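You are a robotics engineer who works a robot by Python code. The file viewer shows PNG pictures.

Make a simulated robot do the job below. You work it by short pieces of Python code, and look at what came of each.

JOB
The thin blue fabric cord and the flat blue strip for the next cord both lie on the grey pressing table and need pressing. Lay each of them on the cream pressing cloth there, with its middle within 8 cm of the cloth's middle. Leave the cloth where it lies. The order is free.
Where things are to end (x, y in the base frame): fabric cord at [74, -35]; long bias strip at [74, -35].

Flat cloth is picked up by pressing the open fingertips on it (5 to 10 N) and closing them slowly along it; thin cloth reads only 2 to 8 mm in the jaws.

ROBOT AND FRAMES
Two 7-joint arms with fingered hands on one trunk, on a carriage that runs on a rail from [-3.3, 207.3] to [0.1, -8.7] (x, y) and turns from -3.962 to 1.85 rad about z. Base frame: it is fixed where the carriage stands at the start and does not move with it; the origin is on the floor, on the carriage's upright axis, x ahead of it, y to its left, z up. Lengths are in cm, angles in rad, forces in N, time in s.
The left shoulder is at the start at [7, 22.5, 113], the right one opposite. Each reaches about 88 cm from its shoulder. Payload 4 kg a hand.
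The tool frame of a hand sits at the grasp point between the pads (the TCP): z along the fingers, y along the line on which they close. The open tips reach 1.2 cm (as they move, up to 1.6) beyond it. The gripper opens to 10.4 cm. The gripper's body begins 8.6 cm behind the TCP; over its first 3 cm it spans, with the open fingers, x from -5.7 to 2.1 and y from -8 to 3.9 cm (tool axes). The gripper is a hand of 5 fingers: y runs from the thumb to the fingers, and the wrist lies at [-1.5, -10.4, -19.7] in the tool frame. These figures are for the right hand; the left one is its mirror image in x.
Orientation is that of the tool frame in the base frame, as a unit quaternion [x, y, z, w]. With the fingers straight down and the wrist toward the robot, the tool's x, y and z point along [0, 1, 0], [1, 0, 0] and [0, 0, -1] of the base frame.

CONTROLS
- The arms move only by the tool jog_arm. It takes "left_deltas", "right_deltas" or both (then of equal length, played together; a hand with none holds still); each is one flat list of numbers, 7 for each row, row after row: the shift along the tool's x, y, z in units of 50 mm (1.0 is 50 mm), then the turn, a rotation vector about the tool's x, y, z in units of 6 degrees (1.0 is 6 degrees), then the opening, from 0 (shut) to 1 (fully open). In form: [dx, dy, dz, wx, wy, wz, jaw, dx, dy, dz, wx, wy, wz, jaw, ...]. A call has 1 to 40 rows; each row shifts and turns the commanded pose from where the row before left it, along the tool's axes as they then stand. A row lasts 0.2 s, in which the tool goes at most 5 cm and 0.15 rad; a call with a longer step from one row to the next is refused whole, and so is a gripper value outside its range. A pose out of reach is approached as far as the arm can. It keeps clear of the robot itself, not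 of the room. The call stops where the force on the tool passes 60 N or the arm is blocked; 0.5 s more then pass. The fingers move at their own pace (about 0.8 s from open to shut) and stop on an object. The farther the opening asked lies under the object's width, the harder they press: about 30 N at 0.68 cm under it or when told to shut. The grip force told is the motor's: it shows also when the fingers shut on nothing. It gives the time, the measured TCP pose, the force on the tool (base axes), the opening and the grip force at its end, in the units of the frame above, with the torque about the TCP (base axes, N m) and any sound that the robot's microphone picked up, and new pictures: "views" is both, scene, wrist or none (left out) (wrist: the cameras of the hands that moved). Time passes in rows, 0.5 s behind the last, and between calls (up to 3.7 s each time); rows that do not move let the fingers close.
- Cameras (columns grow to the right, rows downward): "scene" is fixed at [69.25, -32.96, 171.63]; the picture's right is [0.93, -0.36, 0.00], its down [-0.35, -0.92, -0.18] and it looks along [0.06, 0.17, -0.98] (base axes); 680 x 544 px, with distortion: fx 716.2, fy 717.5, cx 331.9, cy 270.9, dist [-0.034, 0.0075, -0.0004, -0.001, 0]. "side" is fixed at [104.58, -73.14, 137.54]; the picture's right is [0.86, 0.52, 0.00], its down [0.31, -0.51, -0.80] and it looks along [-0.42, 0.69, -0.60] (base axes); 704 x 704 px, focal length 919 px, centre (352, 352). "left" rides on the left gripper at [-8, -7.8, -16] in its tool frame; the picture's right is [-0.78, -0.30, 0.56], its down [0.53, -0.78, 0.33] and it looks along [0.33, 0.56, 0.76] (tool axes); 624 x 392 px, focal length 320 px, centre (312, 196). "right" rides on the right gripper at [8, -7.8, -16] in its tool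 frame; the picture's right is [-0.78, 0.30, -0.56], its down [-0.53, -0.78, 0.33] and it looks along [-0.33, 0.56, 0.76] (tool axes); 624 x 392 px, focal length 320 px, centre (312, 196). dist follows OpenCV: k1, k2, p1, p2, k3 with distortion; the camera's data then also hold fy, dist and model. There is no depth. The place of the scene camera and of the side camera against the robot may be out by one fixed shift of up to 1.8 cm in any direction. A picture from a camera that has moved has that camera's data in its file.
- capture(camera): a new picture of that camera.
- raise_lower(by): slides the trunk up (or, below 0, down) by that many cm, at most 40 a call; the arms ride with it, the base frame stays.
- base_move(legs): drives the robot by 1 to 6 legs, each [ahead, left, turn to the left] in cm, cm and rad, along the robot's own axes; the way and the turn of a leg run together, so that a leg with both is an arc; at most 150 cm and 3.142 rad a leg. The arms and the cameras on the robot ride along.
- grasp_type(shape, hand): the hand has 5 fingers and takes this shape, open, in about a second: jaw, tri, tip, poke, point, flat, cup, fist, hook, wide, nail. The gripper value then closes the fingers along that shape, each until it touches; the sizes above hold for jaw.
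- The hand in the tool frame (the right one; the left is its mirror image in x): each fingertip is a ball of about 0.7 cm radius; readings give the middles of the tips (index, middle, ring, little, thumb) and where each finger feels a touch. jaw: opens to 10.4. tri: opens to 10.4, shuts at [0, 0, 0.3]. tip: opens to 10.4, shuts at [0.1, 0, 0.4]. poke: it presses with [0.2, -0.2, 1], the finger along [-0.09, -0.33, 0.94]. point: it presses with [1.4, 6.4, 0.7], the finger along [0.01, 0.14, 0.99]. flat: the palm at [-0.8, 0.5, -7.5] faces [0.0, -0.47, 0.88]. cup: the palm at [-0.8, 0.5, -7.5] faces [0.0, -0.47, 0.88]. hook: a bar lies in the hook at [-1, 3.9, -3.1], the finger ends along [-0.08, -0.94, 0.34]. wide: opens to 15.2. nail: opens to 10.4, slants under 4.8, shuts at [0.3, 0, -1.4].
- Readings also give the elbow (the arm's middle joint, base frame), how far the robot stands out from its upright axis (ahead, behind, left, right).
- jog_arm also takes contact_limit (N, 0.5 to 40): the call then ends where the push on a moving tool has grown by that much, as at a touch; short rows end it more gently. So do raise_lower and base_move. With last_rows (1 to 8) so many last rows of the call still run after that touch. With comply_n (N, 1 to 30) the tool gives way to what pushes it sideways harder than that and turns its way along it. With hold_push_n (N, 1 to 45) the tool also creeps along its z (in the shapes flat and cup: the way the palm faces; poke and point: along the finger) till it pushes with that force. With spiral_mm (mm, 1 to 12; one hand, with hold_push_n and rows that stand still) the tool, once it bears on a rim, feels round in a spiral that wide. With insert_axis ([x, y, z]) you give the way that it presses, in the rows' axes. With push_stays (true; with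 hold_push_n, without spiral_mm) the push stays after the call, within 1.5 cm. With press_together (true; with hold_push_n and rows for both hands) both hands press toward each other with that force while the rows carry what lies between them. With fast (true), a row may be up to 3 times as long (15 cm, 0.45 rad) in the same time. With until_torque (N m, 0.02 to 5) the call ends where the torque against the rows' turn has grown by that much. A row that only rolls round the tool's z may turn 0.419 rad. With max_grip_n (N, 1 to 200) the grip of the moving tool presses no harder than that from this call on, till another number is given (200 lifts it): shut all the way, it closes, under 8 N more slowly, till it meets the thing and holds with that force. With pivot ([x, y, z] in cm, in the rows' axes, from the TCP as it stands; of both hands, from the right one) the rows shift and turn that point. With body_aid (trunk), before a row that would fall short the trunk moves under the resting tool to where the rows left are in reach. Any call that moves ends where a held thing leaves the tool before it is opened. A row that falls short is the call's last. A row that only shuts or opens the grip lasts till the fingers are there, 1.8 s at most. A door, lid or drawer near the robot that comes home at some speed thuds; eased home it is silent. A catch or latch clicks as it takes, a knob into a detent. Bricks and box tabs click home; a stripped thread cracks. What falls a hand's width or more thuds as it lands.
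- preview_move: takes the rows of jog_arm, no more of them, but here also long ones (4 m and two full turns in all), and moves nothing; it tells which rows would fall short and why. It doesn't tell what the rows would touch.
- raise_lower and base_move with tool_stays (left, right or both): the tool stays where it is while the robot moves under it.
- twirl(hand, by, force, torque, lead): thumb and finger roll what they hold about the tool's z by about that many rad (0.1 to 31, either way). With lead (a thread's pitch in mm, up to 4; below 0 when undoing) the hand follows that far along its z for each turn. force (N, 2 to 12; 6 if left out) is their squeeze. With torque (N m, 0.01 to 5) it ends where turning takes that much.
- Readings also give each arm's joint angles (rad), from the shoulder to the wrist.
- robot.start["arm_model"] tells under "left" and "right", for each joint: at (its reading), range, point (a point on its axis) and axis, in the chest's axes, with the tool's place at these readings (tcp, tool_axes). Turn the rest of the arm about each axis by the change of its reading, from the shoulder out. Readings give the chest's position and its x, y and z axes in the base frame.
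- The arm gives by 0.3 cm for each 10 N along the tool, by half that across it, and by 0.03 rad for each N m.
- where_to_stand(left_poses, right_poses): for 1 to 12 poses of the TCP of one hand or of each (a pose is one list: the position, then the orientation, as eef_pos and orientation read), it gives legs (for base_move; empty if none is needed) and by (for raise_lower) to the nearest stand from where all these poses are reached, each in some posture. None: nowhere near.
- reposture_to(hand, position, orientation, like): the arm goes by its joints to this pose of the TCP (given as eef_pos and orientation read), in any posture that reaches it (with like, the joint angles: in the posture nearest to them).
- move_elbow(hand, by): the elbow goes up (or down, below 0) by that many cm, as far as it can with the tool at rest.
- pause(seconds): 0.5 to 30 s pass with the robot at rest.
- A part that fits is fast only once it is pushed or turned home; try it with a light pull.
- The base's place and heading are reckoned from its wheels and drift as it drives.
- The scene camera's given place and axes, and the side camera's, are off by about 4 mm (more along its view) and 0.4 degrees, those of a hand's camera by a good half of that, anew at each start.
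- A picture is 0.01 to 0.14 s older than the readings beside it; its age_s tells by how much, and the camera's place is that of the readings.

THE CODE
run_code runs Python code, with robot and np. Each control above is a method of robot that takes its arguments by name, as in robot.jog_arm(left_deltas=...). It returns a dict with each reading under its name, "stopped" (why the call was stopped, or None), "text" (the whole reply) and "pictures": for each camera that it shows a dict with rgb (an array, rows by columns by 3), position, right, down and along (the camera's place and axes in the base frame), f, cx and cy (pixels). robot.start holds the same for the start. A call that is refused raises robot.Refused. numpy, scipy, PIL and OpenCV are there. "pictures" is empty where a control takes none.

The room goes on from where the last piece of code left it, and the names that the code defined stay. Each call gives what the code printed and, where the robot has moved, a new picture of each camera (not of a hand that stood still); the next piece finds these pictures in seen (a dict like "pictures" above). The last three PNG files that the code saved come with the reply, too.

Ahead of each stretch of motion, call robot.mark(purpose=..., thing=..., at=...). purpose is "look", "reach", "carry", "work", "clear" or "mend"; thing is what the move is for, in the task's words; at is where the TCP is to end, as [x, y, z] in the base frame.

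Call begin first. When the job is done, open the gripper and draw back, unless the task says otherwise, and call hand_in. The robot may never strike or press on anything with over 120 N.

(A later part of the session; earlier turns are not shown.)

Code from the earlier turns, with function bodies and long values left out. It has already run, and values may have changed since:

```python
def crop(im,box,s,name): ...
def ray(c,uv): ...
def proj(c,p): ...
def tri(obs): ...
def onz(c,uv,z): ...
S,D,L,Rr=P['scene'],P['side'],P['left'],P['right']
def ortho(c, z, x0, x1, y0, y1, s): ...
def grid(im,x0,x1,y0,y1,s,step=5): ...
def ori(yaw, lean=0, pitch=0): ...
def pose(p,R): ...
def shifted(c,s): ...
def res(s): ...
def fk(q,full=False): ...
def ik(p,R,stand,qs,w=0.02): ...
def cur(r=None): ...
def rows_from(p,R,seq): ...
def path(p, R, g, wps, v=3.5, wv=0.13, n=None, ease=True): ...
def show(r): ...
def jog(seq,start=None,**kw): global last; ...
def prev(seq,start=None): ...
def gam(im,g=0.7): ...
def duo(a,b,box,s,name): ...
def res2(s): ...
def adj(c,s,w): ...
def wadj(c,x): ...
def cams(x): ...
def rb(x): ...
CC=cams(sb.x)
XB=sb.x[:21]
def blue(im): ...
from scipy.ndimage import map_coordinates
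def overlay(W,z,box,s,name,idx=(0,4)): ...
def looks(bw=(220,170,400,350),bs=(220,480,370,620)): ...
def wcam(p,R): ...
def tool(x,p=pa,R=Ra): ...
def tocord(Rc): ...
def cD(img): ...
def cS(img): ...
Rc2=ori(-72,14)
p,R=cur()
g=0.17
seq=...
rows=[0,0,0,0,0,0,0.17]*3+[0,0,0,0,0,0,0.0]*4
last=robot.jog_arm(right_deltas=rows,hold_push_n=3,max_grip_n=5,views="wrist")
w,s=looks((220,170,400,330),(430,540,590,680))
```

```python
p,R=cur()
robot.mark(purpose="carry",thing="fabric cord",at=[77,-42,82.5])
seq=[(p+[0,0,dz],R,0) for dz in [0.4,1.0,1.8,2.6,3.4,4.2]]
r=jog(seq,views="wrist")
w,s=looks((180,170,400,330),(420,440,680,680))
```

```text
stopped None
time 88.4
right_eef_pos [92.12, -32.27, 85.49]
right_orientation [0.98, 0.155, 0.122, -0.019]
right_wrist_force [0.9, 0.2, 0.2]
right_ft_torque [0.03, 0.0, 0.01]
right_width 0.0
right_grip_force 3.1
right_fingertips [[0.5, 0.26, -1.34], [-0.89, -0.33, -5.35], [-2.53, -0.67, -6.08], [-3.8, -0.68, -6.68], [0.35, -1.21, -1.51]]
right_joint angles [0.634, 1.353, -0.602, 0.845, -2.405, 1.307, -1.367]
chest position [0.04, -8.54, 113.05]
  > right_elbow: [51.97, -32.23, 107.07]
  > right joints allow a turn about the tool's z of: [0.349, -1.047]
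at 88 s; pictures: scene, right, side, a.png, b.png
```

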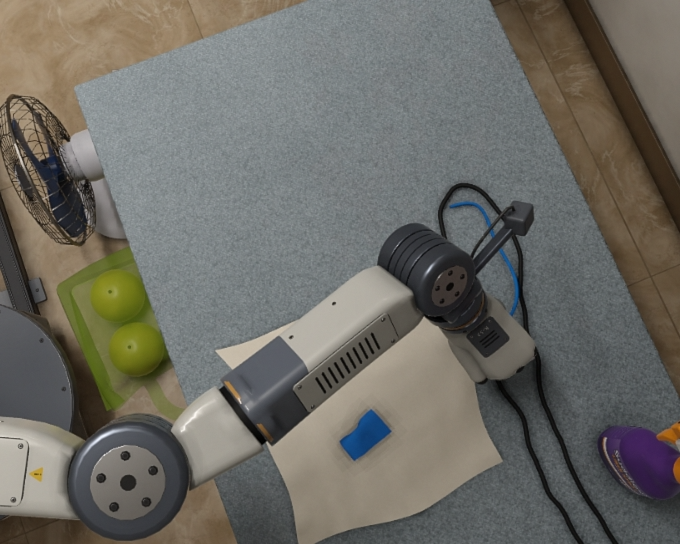

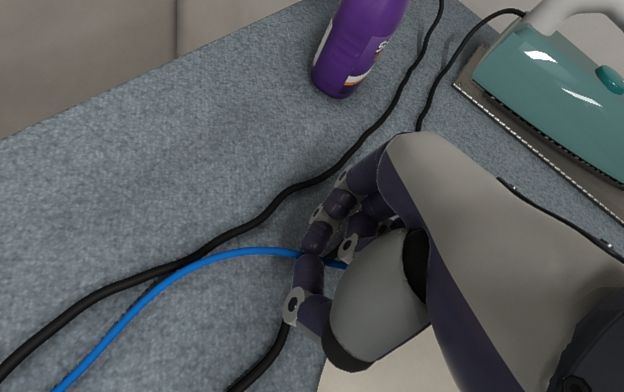

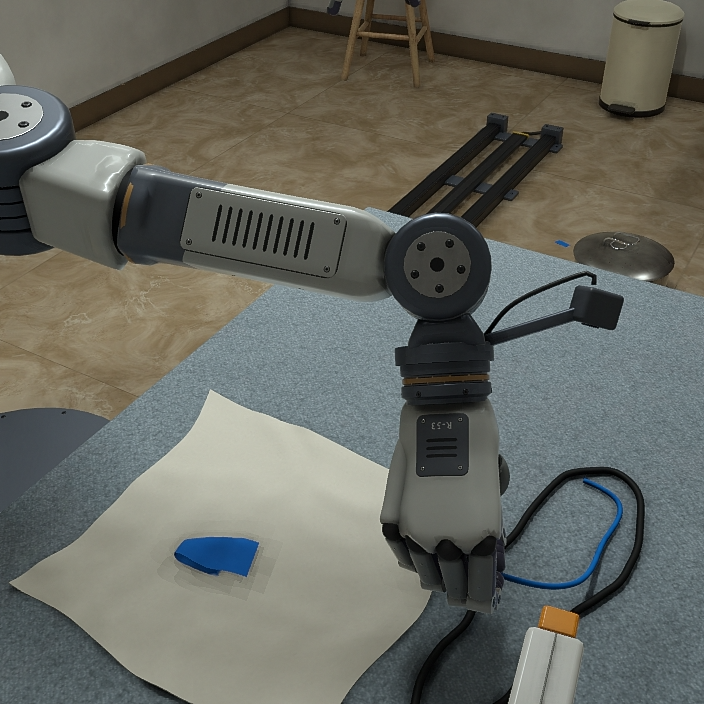

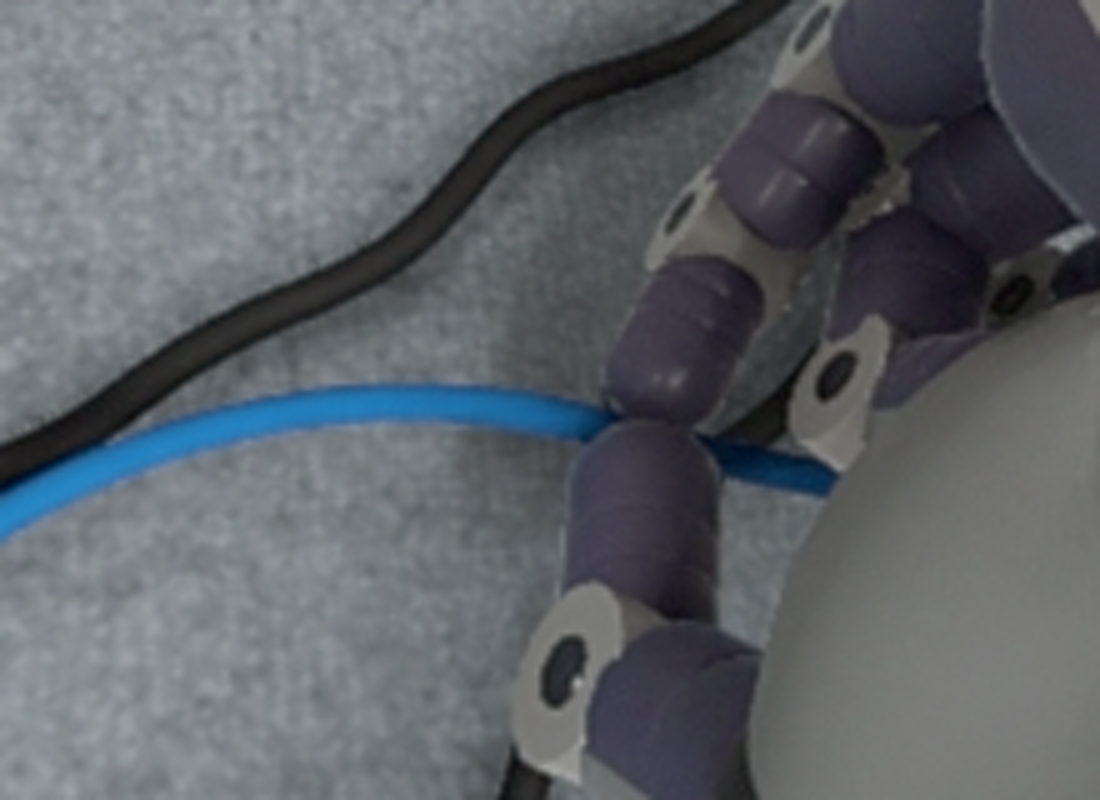

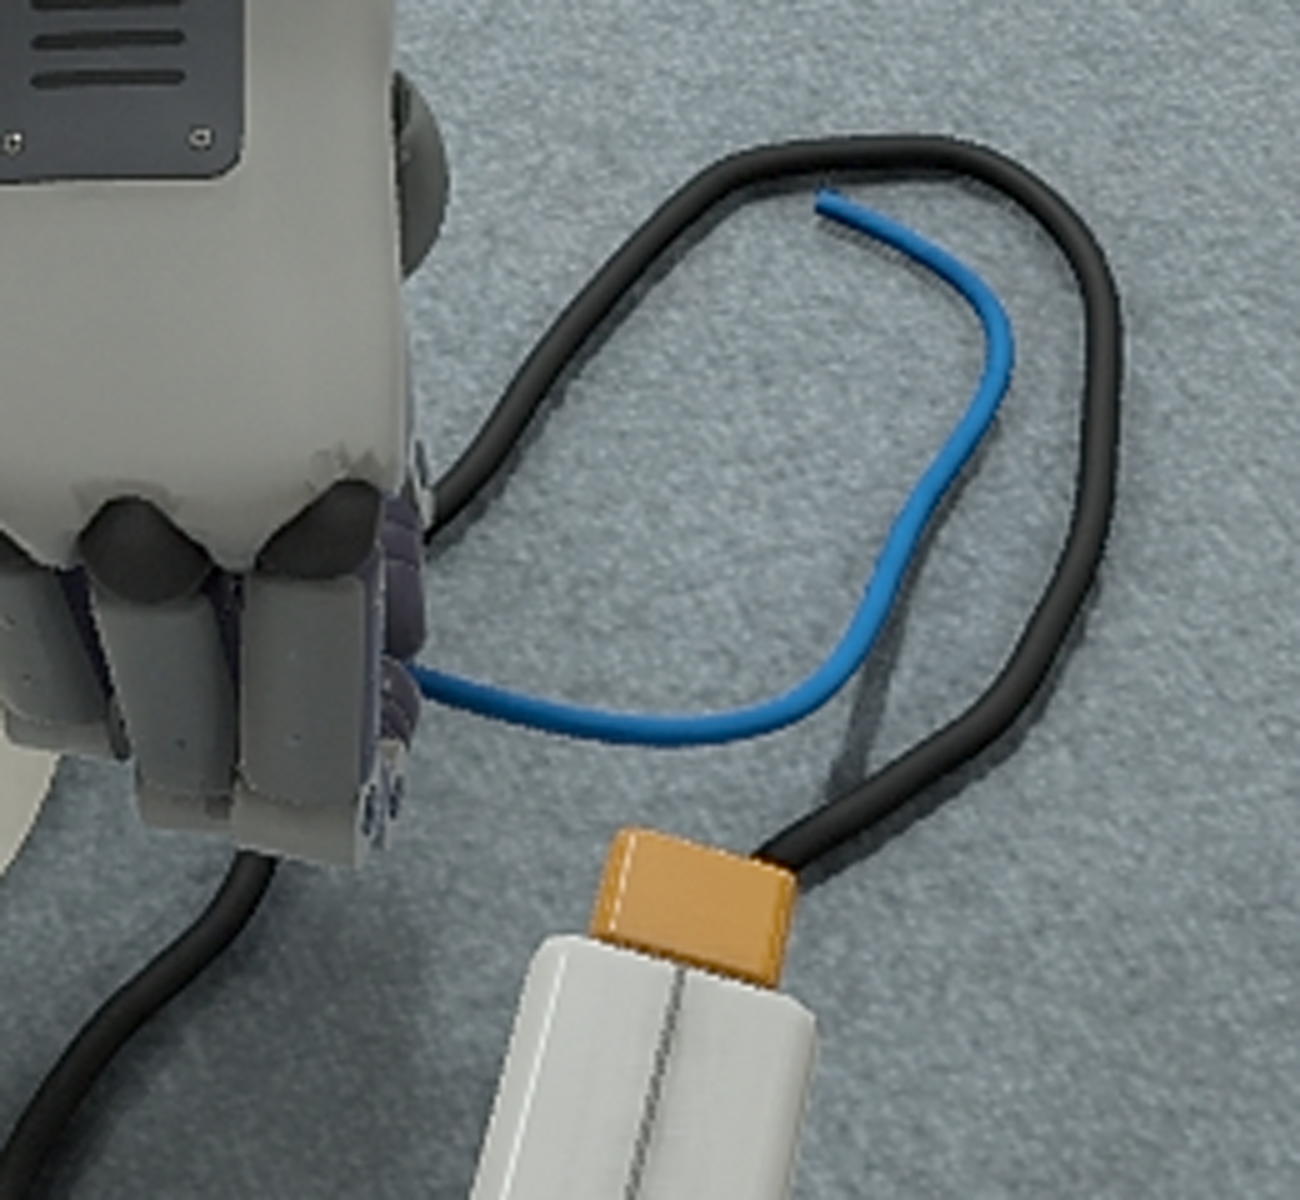

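```python
p,R=cur()
seq=path(p,R,0,[((91.0,-29.5,93.5),ori(-66,12),0),((86.5,-27.5,100.5),ori(-55,8),0),((82.5,-28.0,102.0),ori(-48,6),0)],v=2.2,wv=0.08)
print(len(seq));prev(seq)
r=jog(seq,views="both")
```

```text
12
every row is in reach
right fingertips at the last pose, as now bent (base frame): [[83.1, -27.9, 103.4], [81.4, -28.7, 107.1], [80.0, -29.6, 107.7], [79.0, -30.4, 108.2], [82.0, -27.0, 103.4]]
stopped None
time 91.2
right_eef_pos [82.82, -27.99, 101.95]
right_orientation [0.932, 0.359, 0.047, -0.017]
right_wrist_force [0.1, -0.2, 1.0]
right_ft_torque [0.03, 0.0, -0.01]
right_width 0.0
right_grip_force 5.3
right_fingertips [[0.6, 0.26, -1.46], [-0.75, -0.37, -5.63], [-2.51, -0.48, -6.39], [-3.53, -0.66, -6.93], [0.35, -1.21, -1.51]]
right_joint angles [0.737, 1.803, -0.703, 1.45, -2.044, 1.485, -1.628]
chest position [0.04, -8.55, 113.05]
  > right_elbow: [46.53, -39.87, 118.92]
  > right joints allow a turn about the tool's z of: [0.524, -1.047]
at 91 s; pictures: scene, right, side
```

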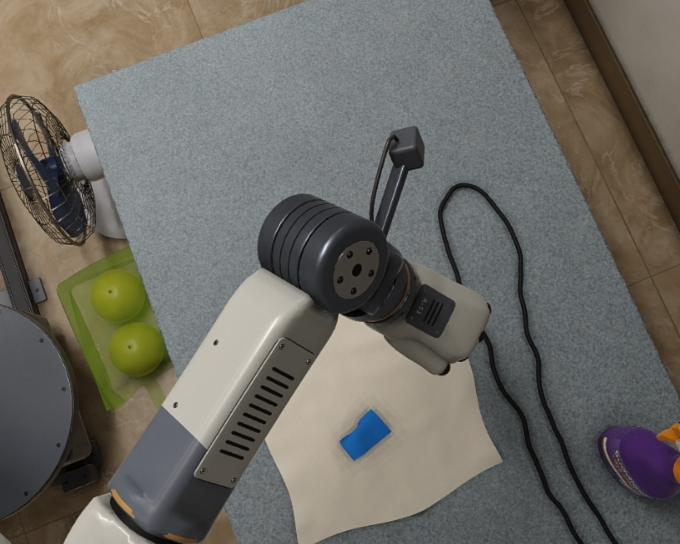

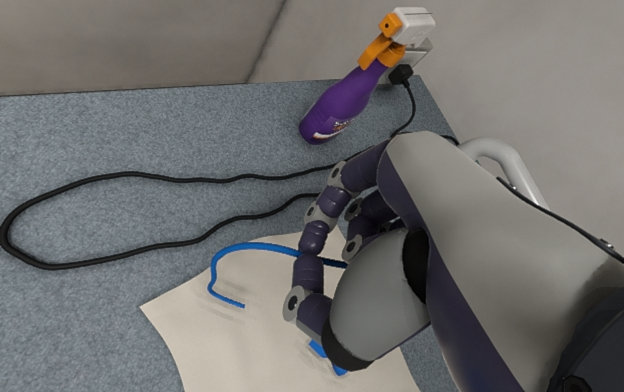

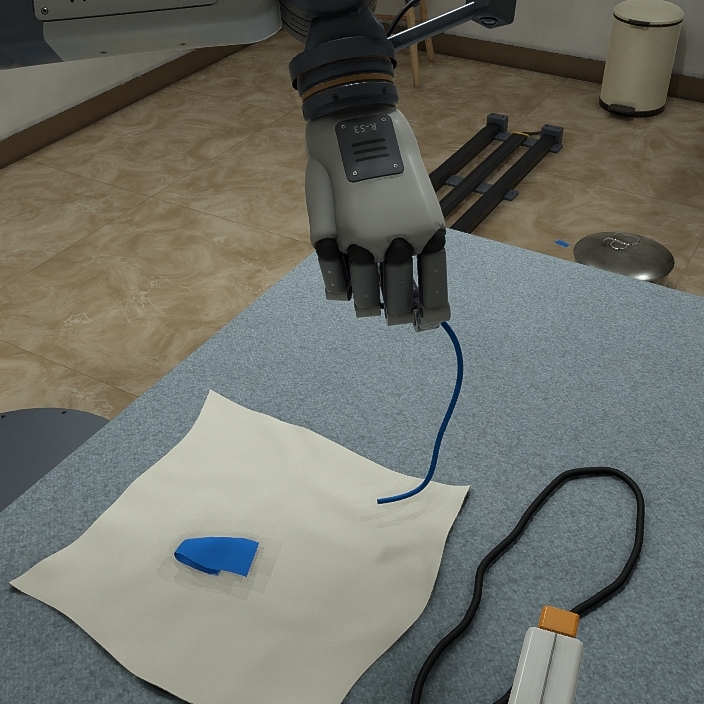

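```python
w=robot.capture(camera='right')['pictures']['right'];s=robot.capture(camera='side')['pictures']['side']
crop(gam(w['rgb']),(180,220,360,330),6,'a.png');crop(gam(s['rgb']),(350,290,500,540),4,'b.png')
wa=wadj(w,XB[15:21])
print('end',tri([(wa,(244.5,306)),(CC['D'],(377.5,501.5))]))
bW=blue(w['rgb'])
for uv in [(400,497.5),(418,491),(429,479),(434,460),(440,432),(450,405),(458,380),(460,355),(453,333)]:
    zs=np.arange(83,104,0.05)
    wt=np.array([map_coordinates(bW,proj(wa,onz(CC['D'],uv,z))[::-1,None],order=1)[0] for z in zs])
    idx=np.where(wt>0.2)[0]
    grp=np.split(idx,np.where(np.diff(idx)>1)[0]+1) if len(idx) else []
    print(uv,[onz(CC['D'],uv,zs[g].mean()).round(1) for g in grp])
```

```text
end (array([ 81.56, -28.67,  85.89]), [0.08, 0.08])
(400, 497.5) [array([ 82.8, -27.3,  85.8]), array([ 85.1, -31.9,  91. ])]
(418, 491) [array([ 83.8, -26.3,  86.1]), array([ 85.8, -30.6,  90.9])]
(429, 479) [array([ 84.4, -25.9,  87.3]), array([ 86.1, -29.6,  91.3])]
(434, 460) [array([ 84.6, -25.7,  89.2]), array([ 86.1, -28.9,  92.5])]
(440, 432) [array([ 84.7, -25.3,  91.7]), array([ 85.9, -27.9,  94.2])]
(450, 405) [array([ 85.1, -24.8,  94. ]), array([ 85.9, -26.6,  95.7])]
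(458, 380) [array([ 85.6, -25. ,  96.6])]
(460, 355) [array([ 85.3, -24.4,  98.3])]
(453, 333) [array([ 84.2, -23.3,  99. ]), array([ 85. , -25.3, 100.5])]
at 91 s; pictures: a.png, b.png
```

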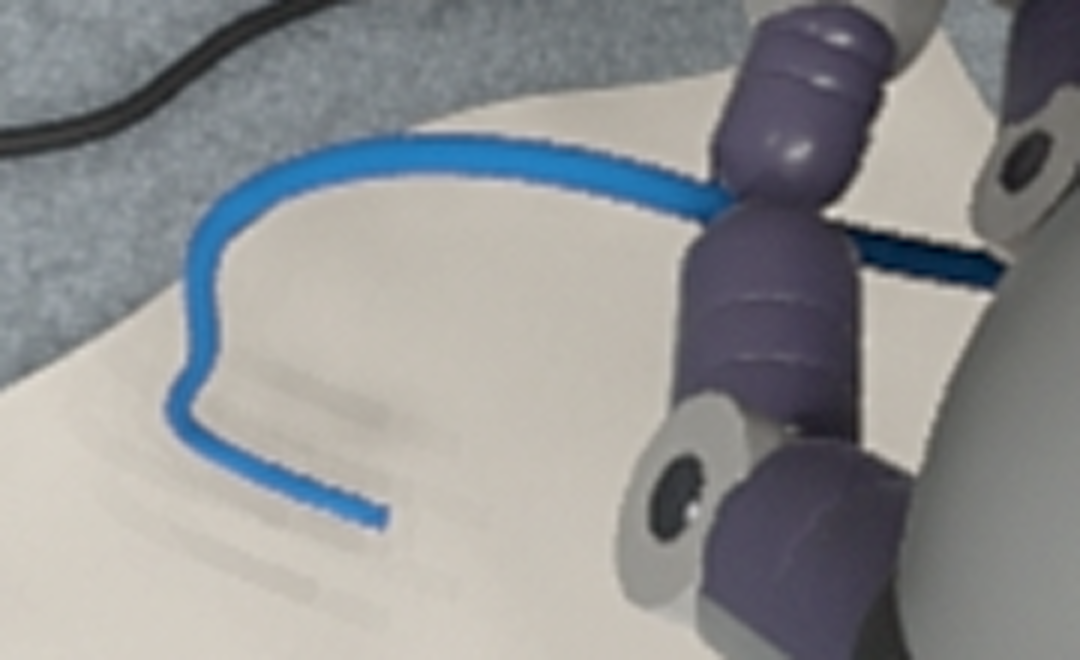

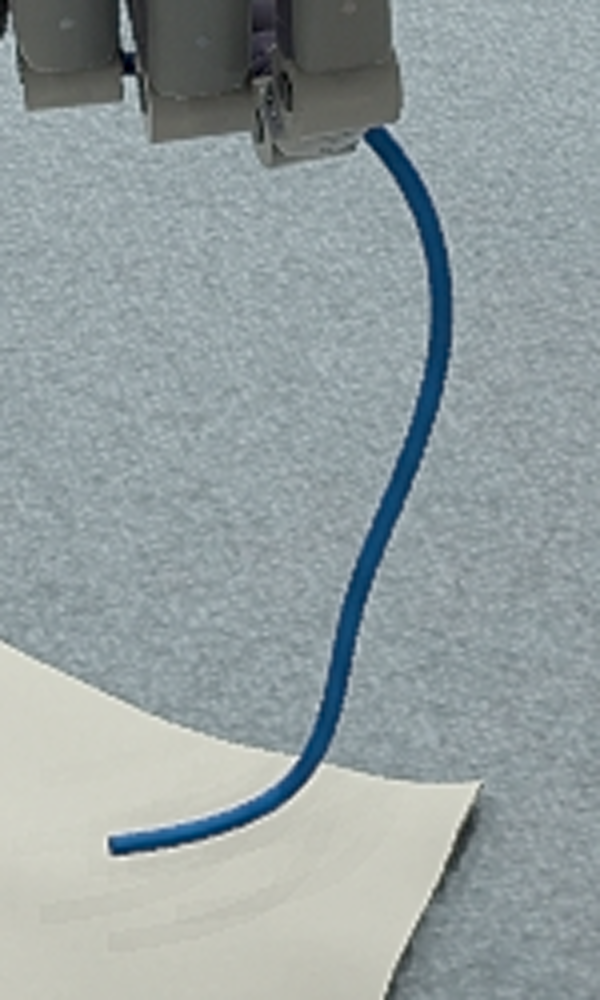

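```python
print([onz(CC['S'],uv,82.8)[:2].round(1) for uv in [(339,441),(371,409),(390,431),(354,460)]])
p,R=cur()
robot.mark(purpose="carry",thing="fabric cord",at=[76.0,-43.0,82.5])
wp=[((77.0,-26.8,100.3),ori(-57,4),0),((75.0,-27.4,98.3),ori(-60,3),0),((75.2,-34,96.0),ori(-60,2),0),((75.5,-39.3,91.1),ori(-55,0),0),((75.8,-42.2,85.9),ori(-46,0),0),((76.0,-43.0,82.5),ori(-40,0),0)]
seq=path(p,R,0,wp,v=1.8,wv=0.08)
print(len(seq));prev(seq)
r=jog(seq,views="both")
```

```text
[array([ 69.7, -36.7]), array([ 74.6, -34.6]), array([ 75.8, -37.8]), array([ 70.6, -39.4])]
21
every row is in reach
right fingertips at the last pose, as now bent (base frame): [[76.4, -42.6, 83.8], [75.1, -43.4, 88.1], [73.9, -44.6, 88.8], [73.1, -45.3, 89.3], [75.2, -41.9, 83.9]]
stopped None
time 95.9
right_eef_pos [75.89, -42.98, 82.42]
right_orientation [0.907, 0.421, -0.002, -0.002]
right_wrist_force [1.0, -0.1, 0.0]
right_ft_torque [0.0, 0.05, 0.05]
right_width 0.0
right_grip_force 5.2
right_fingertips [[0.6, 0.26, -1.46], [-0.75, -0.37, -5.63], [-2.51, -0.48, -6.39], [-3.53, -0.66, -6.93], [0.35, -1.21, -1.51]]
right_joint angles [0.784, 1.988, -1.56, 1.524, -2.023, 0.714, -1.522]
chest position [0.07, -8.55, 113.08]
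  > right_elbow: [42.29, -43.02, 121.71]
  > right joints allow a turn about the tool's z of: [1.92, -0.524]
at 96 s; pictures: scene, right, side
```

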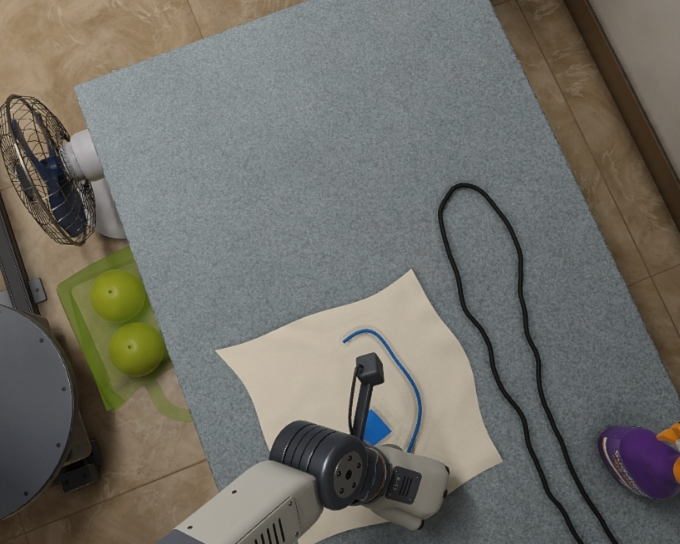

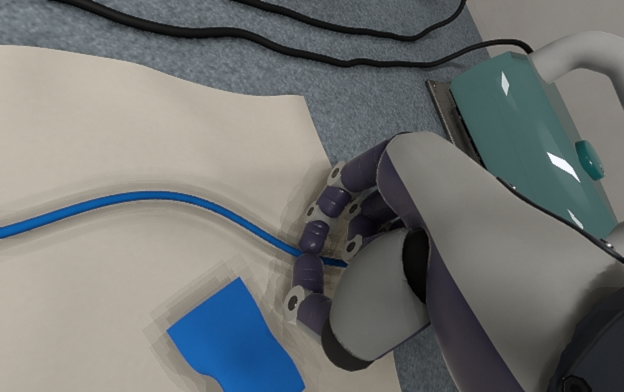

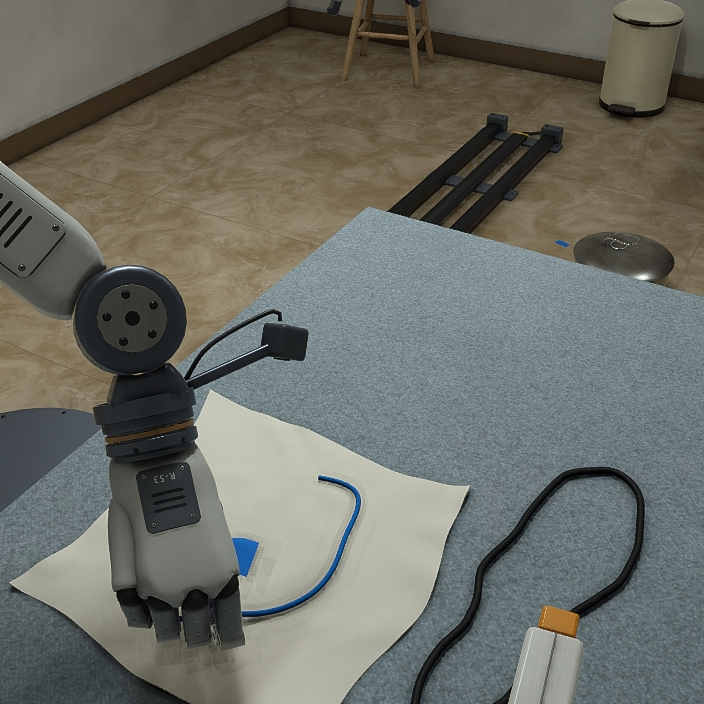

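```python
sc=seen['scene']['rgb']
cordpx=[(344,342),(352,335),(362,330),(373,332),(384,342),(394,357),(404,371),(414,386),(419,402),(419,420),(415,437),(410,453)]
cp=np.array([onz(CC['S'],uv,82.6) for uv in cordpx])[:,:2]
cp=np.vstack([cp,[76.0,-42.4],[74.3,-44.8]])
sl=np.r_[0,np.cumsum(np.linalg.norm(np.diff(cp,axis=0),axis=1))]
t=np.linspace(0,sl[-1],101);cc=np.stack([np.interp(t,sl,cp[:,i]) for i in (0,1)],1)
print('len',sl[-1],'mid',cc[50],'centroid',cc.mean(0))
# cloth middle from the start picture
f=S['rgb'].astype(float);m=((f[...,0]-f[...,2])>12)&(f.mean(-1)>140)
from scipy.ndimage import label,binary_fill_holes
lab,n=label(m);mm=binary_fill_holes(lab==lab[400,360]);vs,us=np.nonzero(mm)
pp=np.array([onz(CC['S'],(u,v),82.3) for u,v in zip(us[::40],vs[::40])]);CM=pp.mean(0);print('cloth mid',CM, 'raw scene',np.mean([onz(S,(u,v),82.5) for u,v in zip(us[::40],vs[::40])],0))
```

```text
len 25.067572703115435 mid [ 80.46329858 -34.19262129] centroid [ 78.17150979 -34.18668334]
cloth mid [ 74.04944428 -34.42558939  82.3       ] raw scene [ 72.79117746 -35.32386428  82.5       ]
at 96 s; pictures: none, as the robot has not moved
```

```python
p,R=cur()
Re=ori(-26);pe=np.array([74.0,-43.6,82.0])
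robot.mark(purpose="carry",thing="fabric cord",at=[74.0,-43.6,82.0])
seq=path(p,R,0,[(pe,Re,0)],n=4,ease=False)
seq+=[(pe,Re,0.17),(pe,Re,0.17)]
r=jog(seq,views="both")
w,s=looks((180,170,400,350),(100,560,300,690))
```

```text
stopped None
time 98.1
right_eef_pos [74.04, -43.75, 81.85]
right_orientation [0.848, 0.53, 0.003, 0.001]
right_wrist_force [0.2, -0.9, 0.1]
right_ft_torque [0.01, 0.0, 0.0]
right_width 1.85
right_grip_force 0.1
right_fingertips [[0.25, 1.75, -1.46], [-0.79, -0.25, -4.73], [-2.54, -0.69, -5.43], [-3.64, -0.84, -6.23], [0.18, -1.67, -1.51]]
right_joint angles [0.77, 2.061, -1.655, 1.583, -2.087, 0.463, -1.637]
chest position [0.06, -8.53, 113.08]
  > right_mean force: [0.03, -0.06, -0.11]
  > right_elbow: [40.63, -43.94, 123.15]
  > right joints allow a turn about the tool's z of: [2.269, -0.175]
at 98 s; pictures: scene, right, side, a.png, b.png
```

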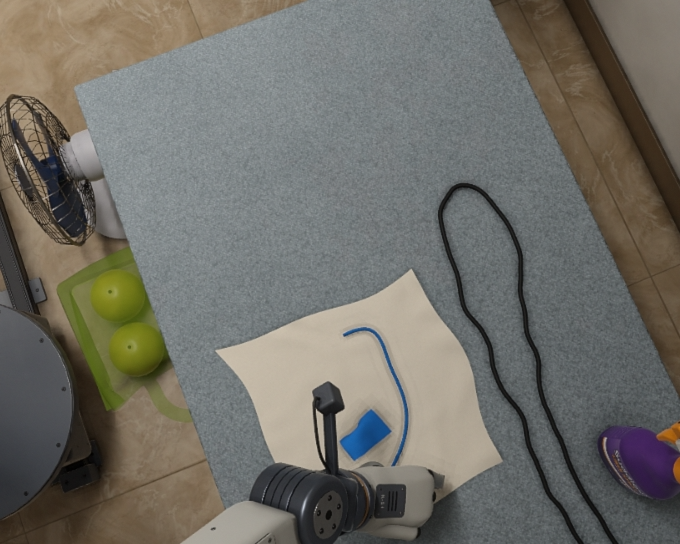

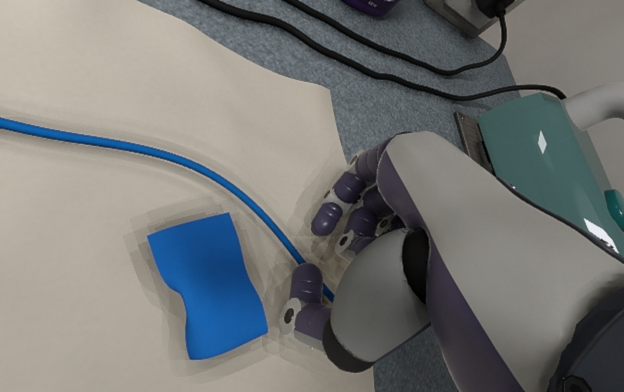

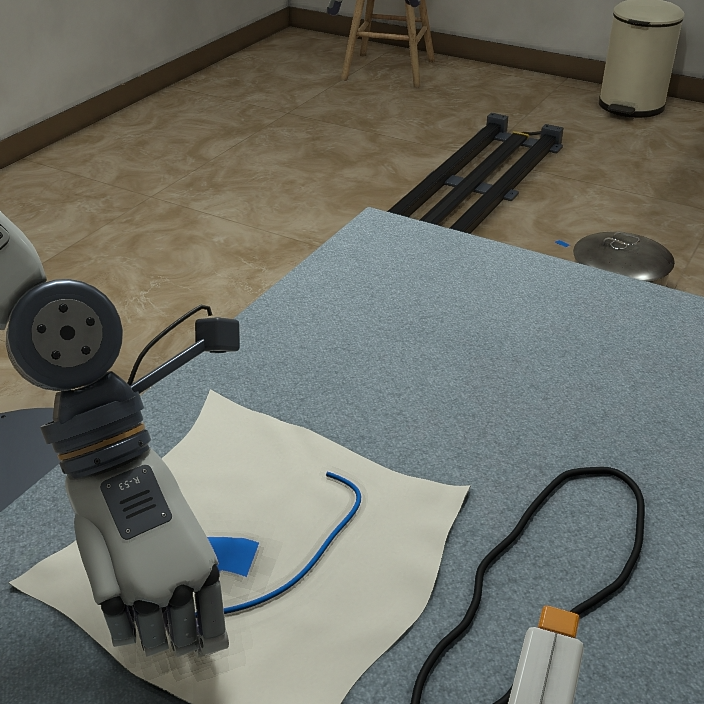

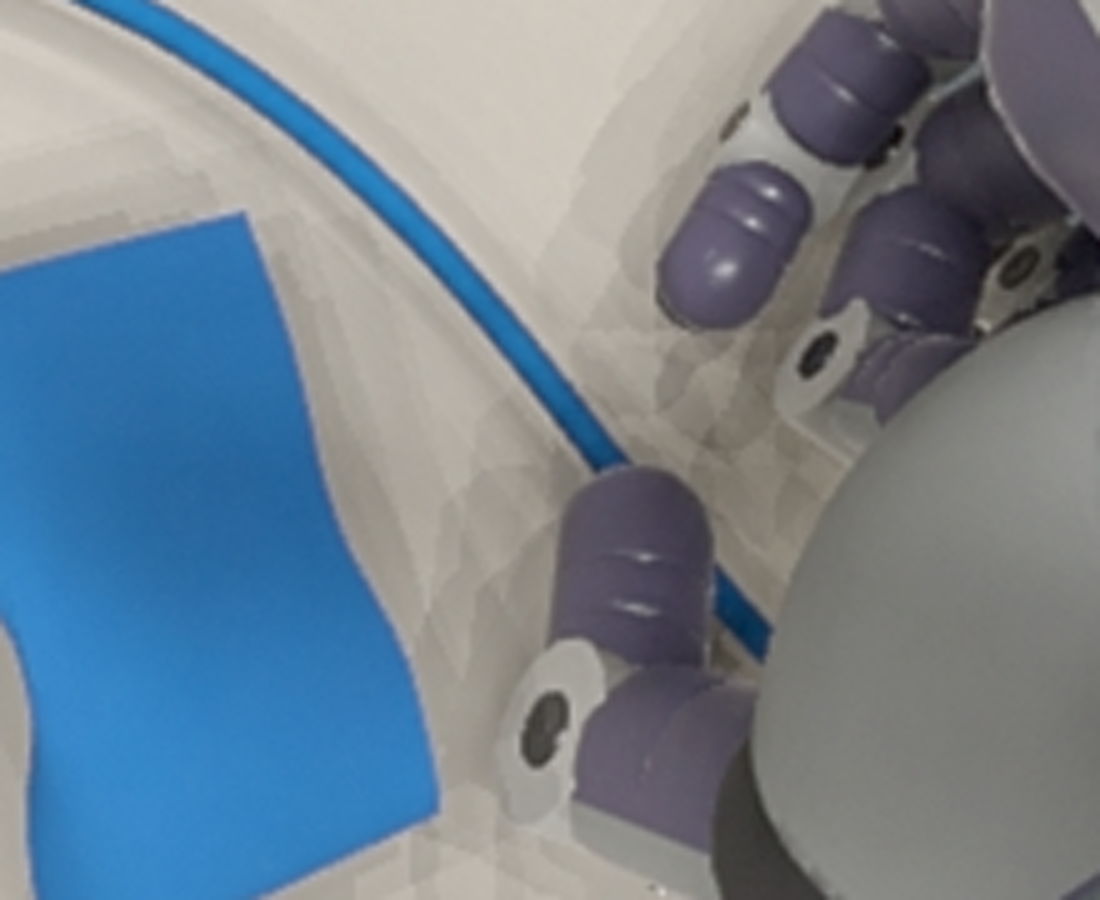

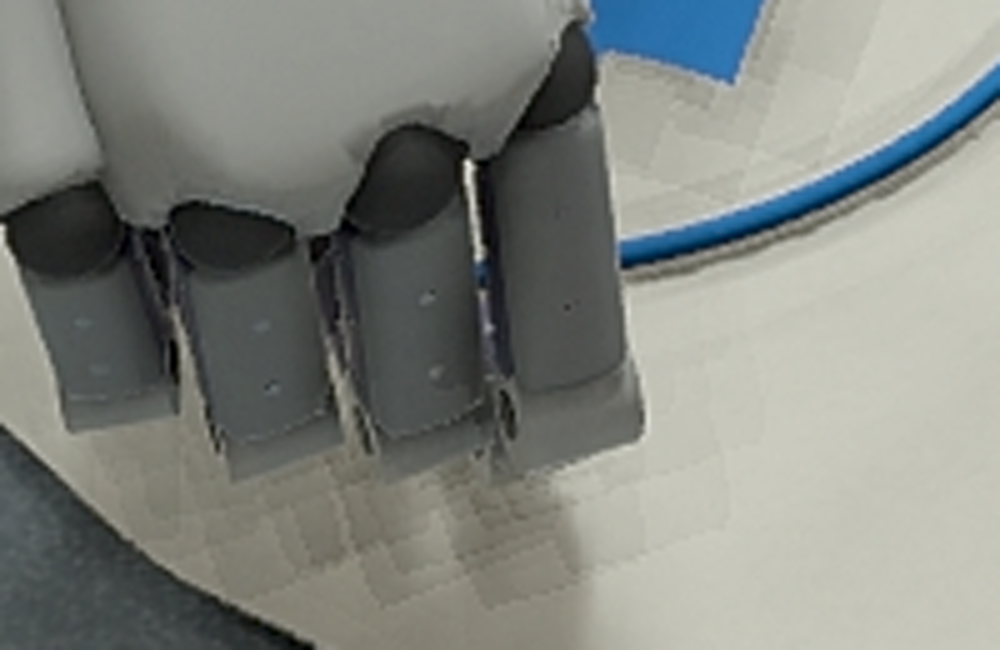

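```python
p,R=cur()
robot.mark(purpose="clear",thing="fabric cord",at=[60,-45,99])
seq=path(p,R,0.17,[(p+[0,0,4.5],R,0.2),((70,-44,93.5),R,0.6),((60,-45,99),R,1.0)],v=3.0)
prev(seq)
r=jog(seq,views="both")
```

```text
every row is in reach
right fingertips at the last pose, as now bent (base frame): [[61.6, -45.3, 100.6], [59.3, -45.4, 103.9], [58.2, -46.8, 104.7], [57.7, -47.7, 105.4], [58.5, -43.9, 100.7]]
stopped None
time 101.3
right_eef_pos [60.02, -44.82, 99.34]
right_orientation [0.848, 0.53, 0.005, 0.001]
right_wrist_force [0.5, -0.7, -0.3]
right_ft_torque [-0.04, -0.01, -0.01]
right_width 9.35
right_grip_force 0.2
right_fingertips [[0.03, 5.87, 0.18], [-0.79, -0.25, -4.73], [-2.54, -0.69, -5.43], [-3.64, -0.84, -6.23], [-0.1, -5.9, 0.08]]
right_joint angles [1.866, 2.56, -1.368, 2.056, -2.082, 1.527, -2.416]
chest position [0.17, -8.43, 113.19]
  > right_elbow: [21.67, -49.88, 105.45]
  > right joints allow a turn about the tool's z of: [4.887, -0.349]
at 101 s; pictures: scene, right, side
```

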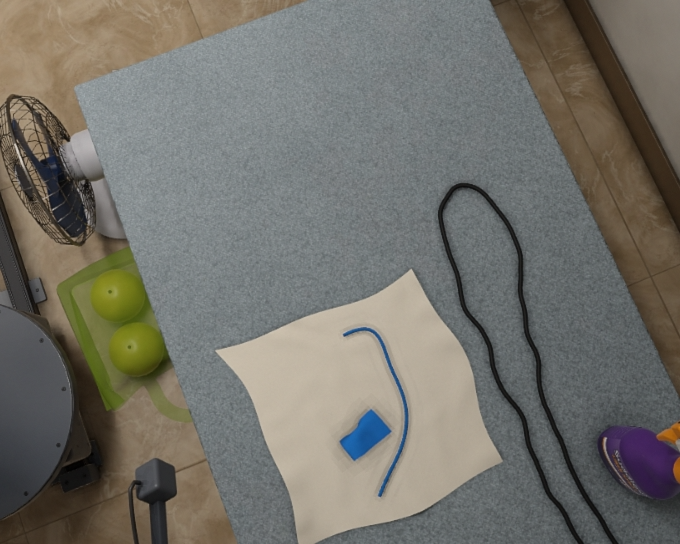

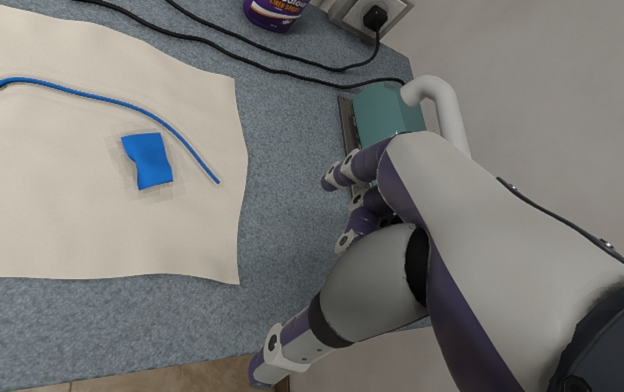

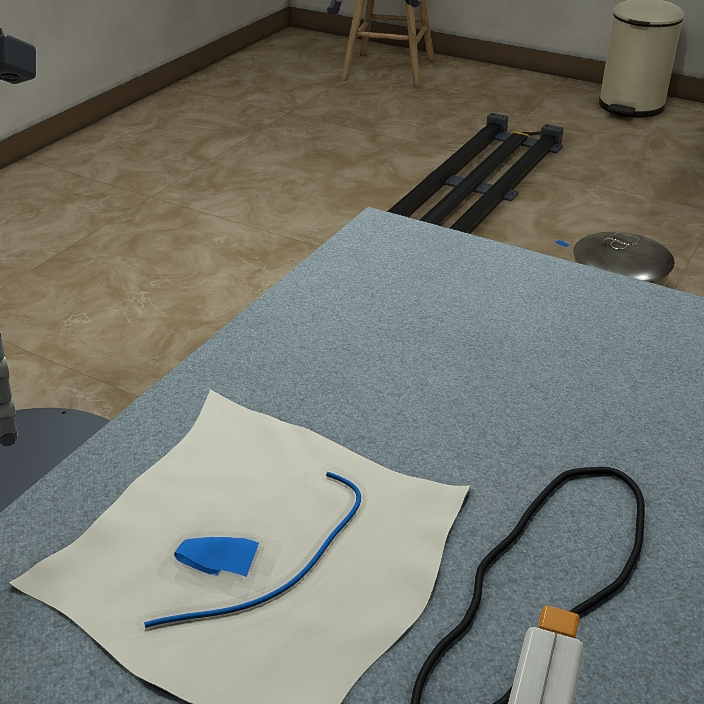

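```python
sc=robot.capture(camera='scene')['pictures']['scene']['rgb']
m=blue(sc)>0.15;m[:300]=False;m[:,:300]=False;m[:,450:]=False
lab,n=label(m,np.ones((3,3)))
for i in range(1,n+1):
    vs,us=np.nonzero(lab==i)
    if len(vs)>100:
        c=np.mean([onz(CC['S'],(u,v),82.7) for u,v in zip(us,vs)],0)[:2]
        print(len(vs),c.round(1),'to cloth middle',np.linalg.norm(c-CM[:2]).round(1),'to goal',np.linalg.norm(c-[74,-35]).round(1))
cordpx=[(344,335),(354,331),(366,329),(377,335),(385,350),(391,368),(400,386),(406,405),(406,425),(401,447),(393,466),(386,481),(380,496)]
cp=np.array([onz(CC['S'],uv,82.6) for uv in cordpx])[:,:2]
sl=np.r_[0,np.cumsum(np.linalg.norm(np.diff(cp,axis=0),axis=1))]
mid=np.array([np.interp(sl[-1]/2,sl,cp[:,i]) for i in (0,1)]);print('cord halfway',mid.round(1),np.linalg.norm(mid-CM[:2]).round(1))
a=S['rgb'].astype(float);b=sc.astype(float)
crop(gam(np.stack([a.mean(-1),b.mean(-1),b.mean(-1)],-1)),(180,160,680,544),2,'a.png')
```

```text
588 [ 76.9 -34.7] to cloth middle 2.9 to goal 2.9
1272 [ 72.8 -37.2] to cloth middle 3.0 to goal 2.5
cord halfway [ 78.8 -34.5] 4.8
at 103 s; pictures: a.png
```

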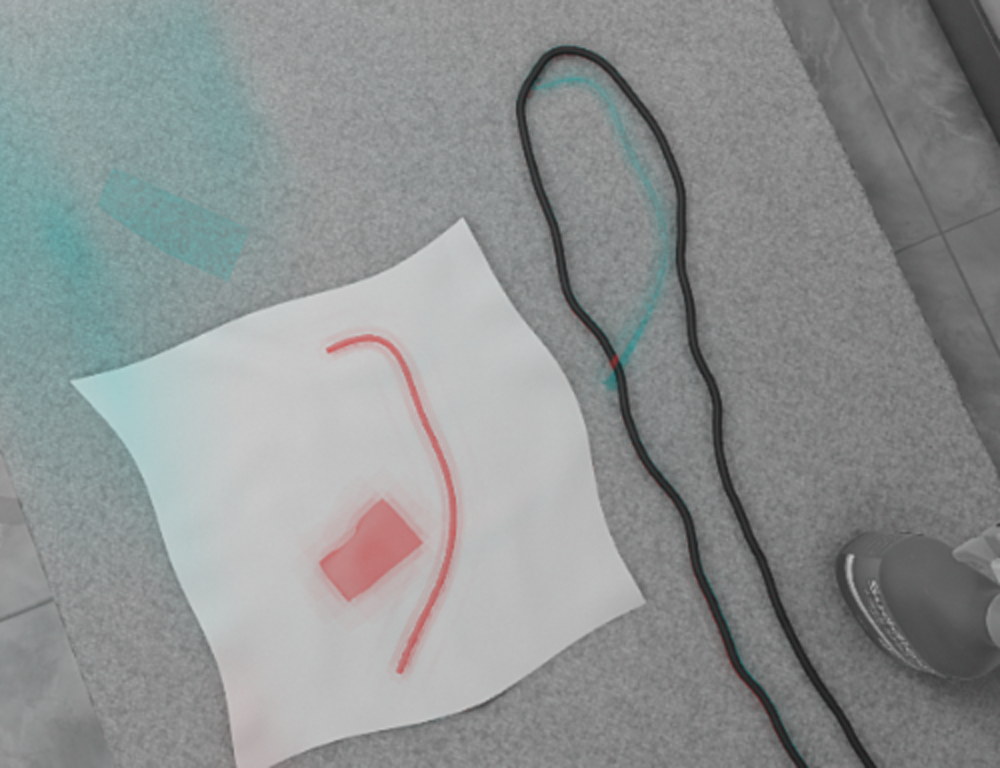

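Request:
hand_in()

```text
Handed in.
```

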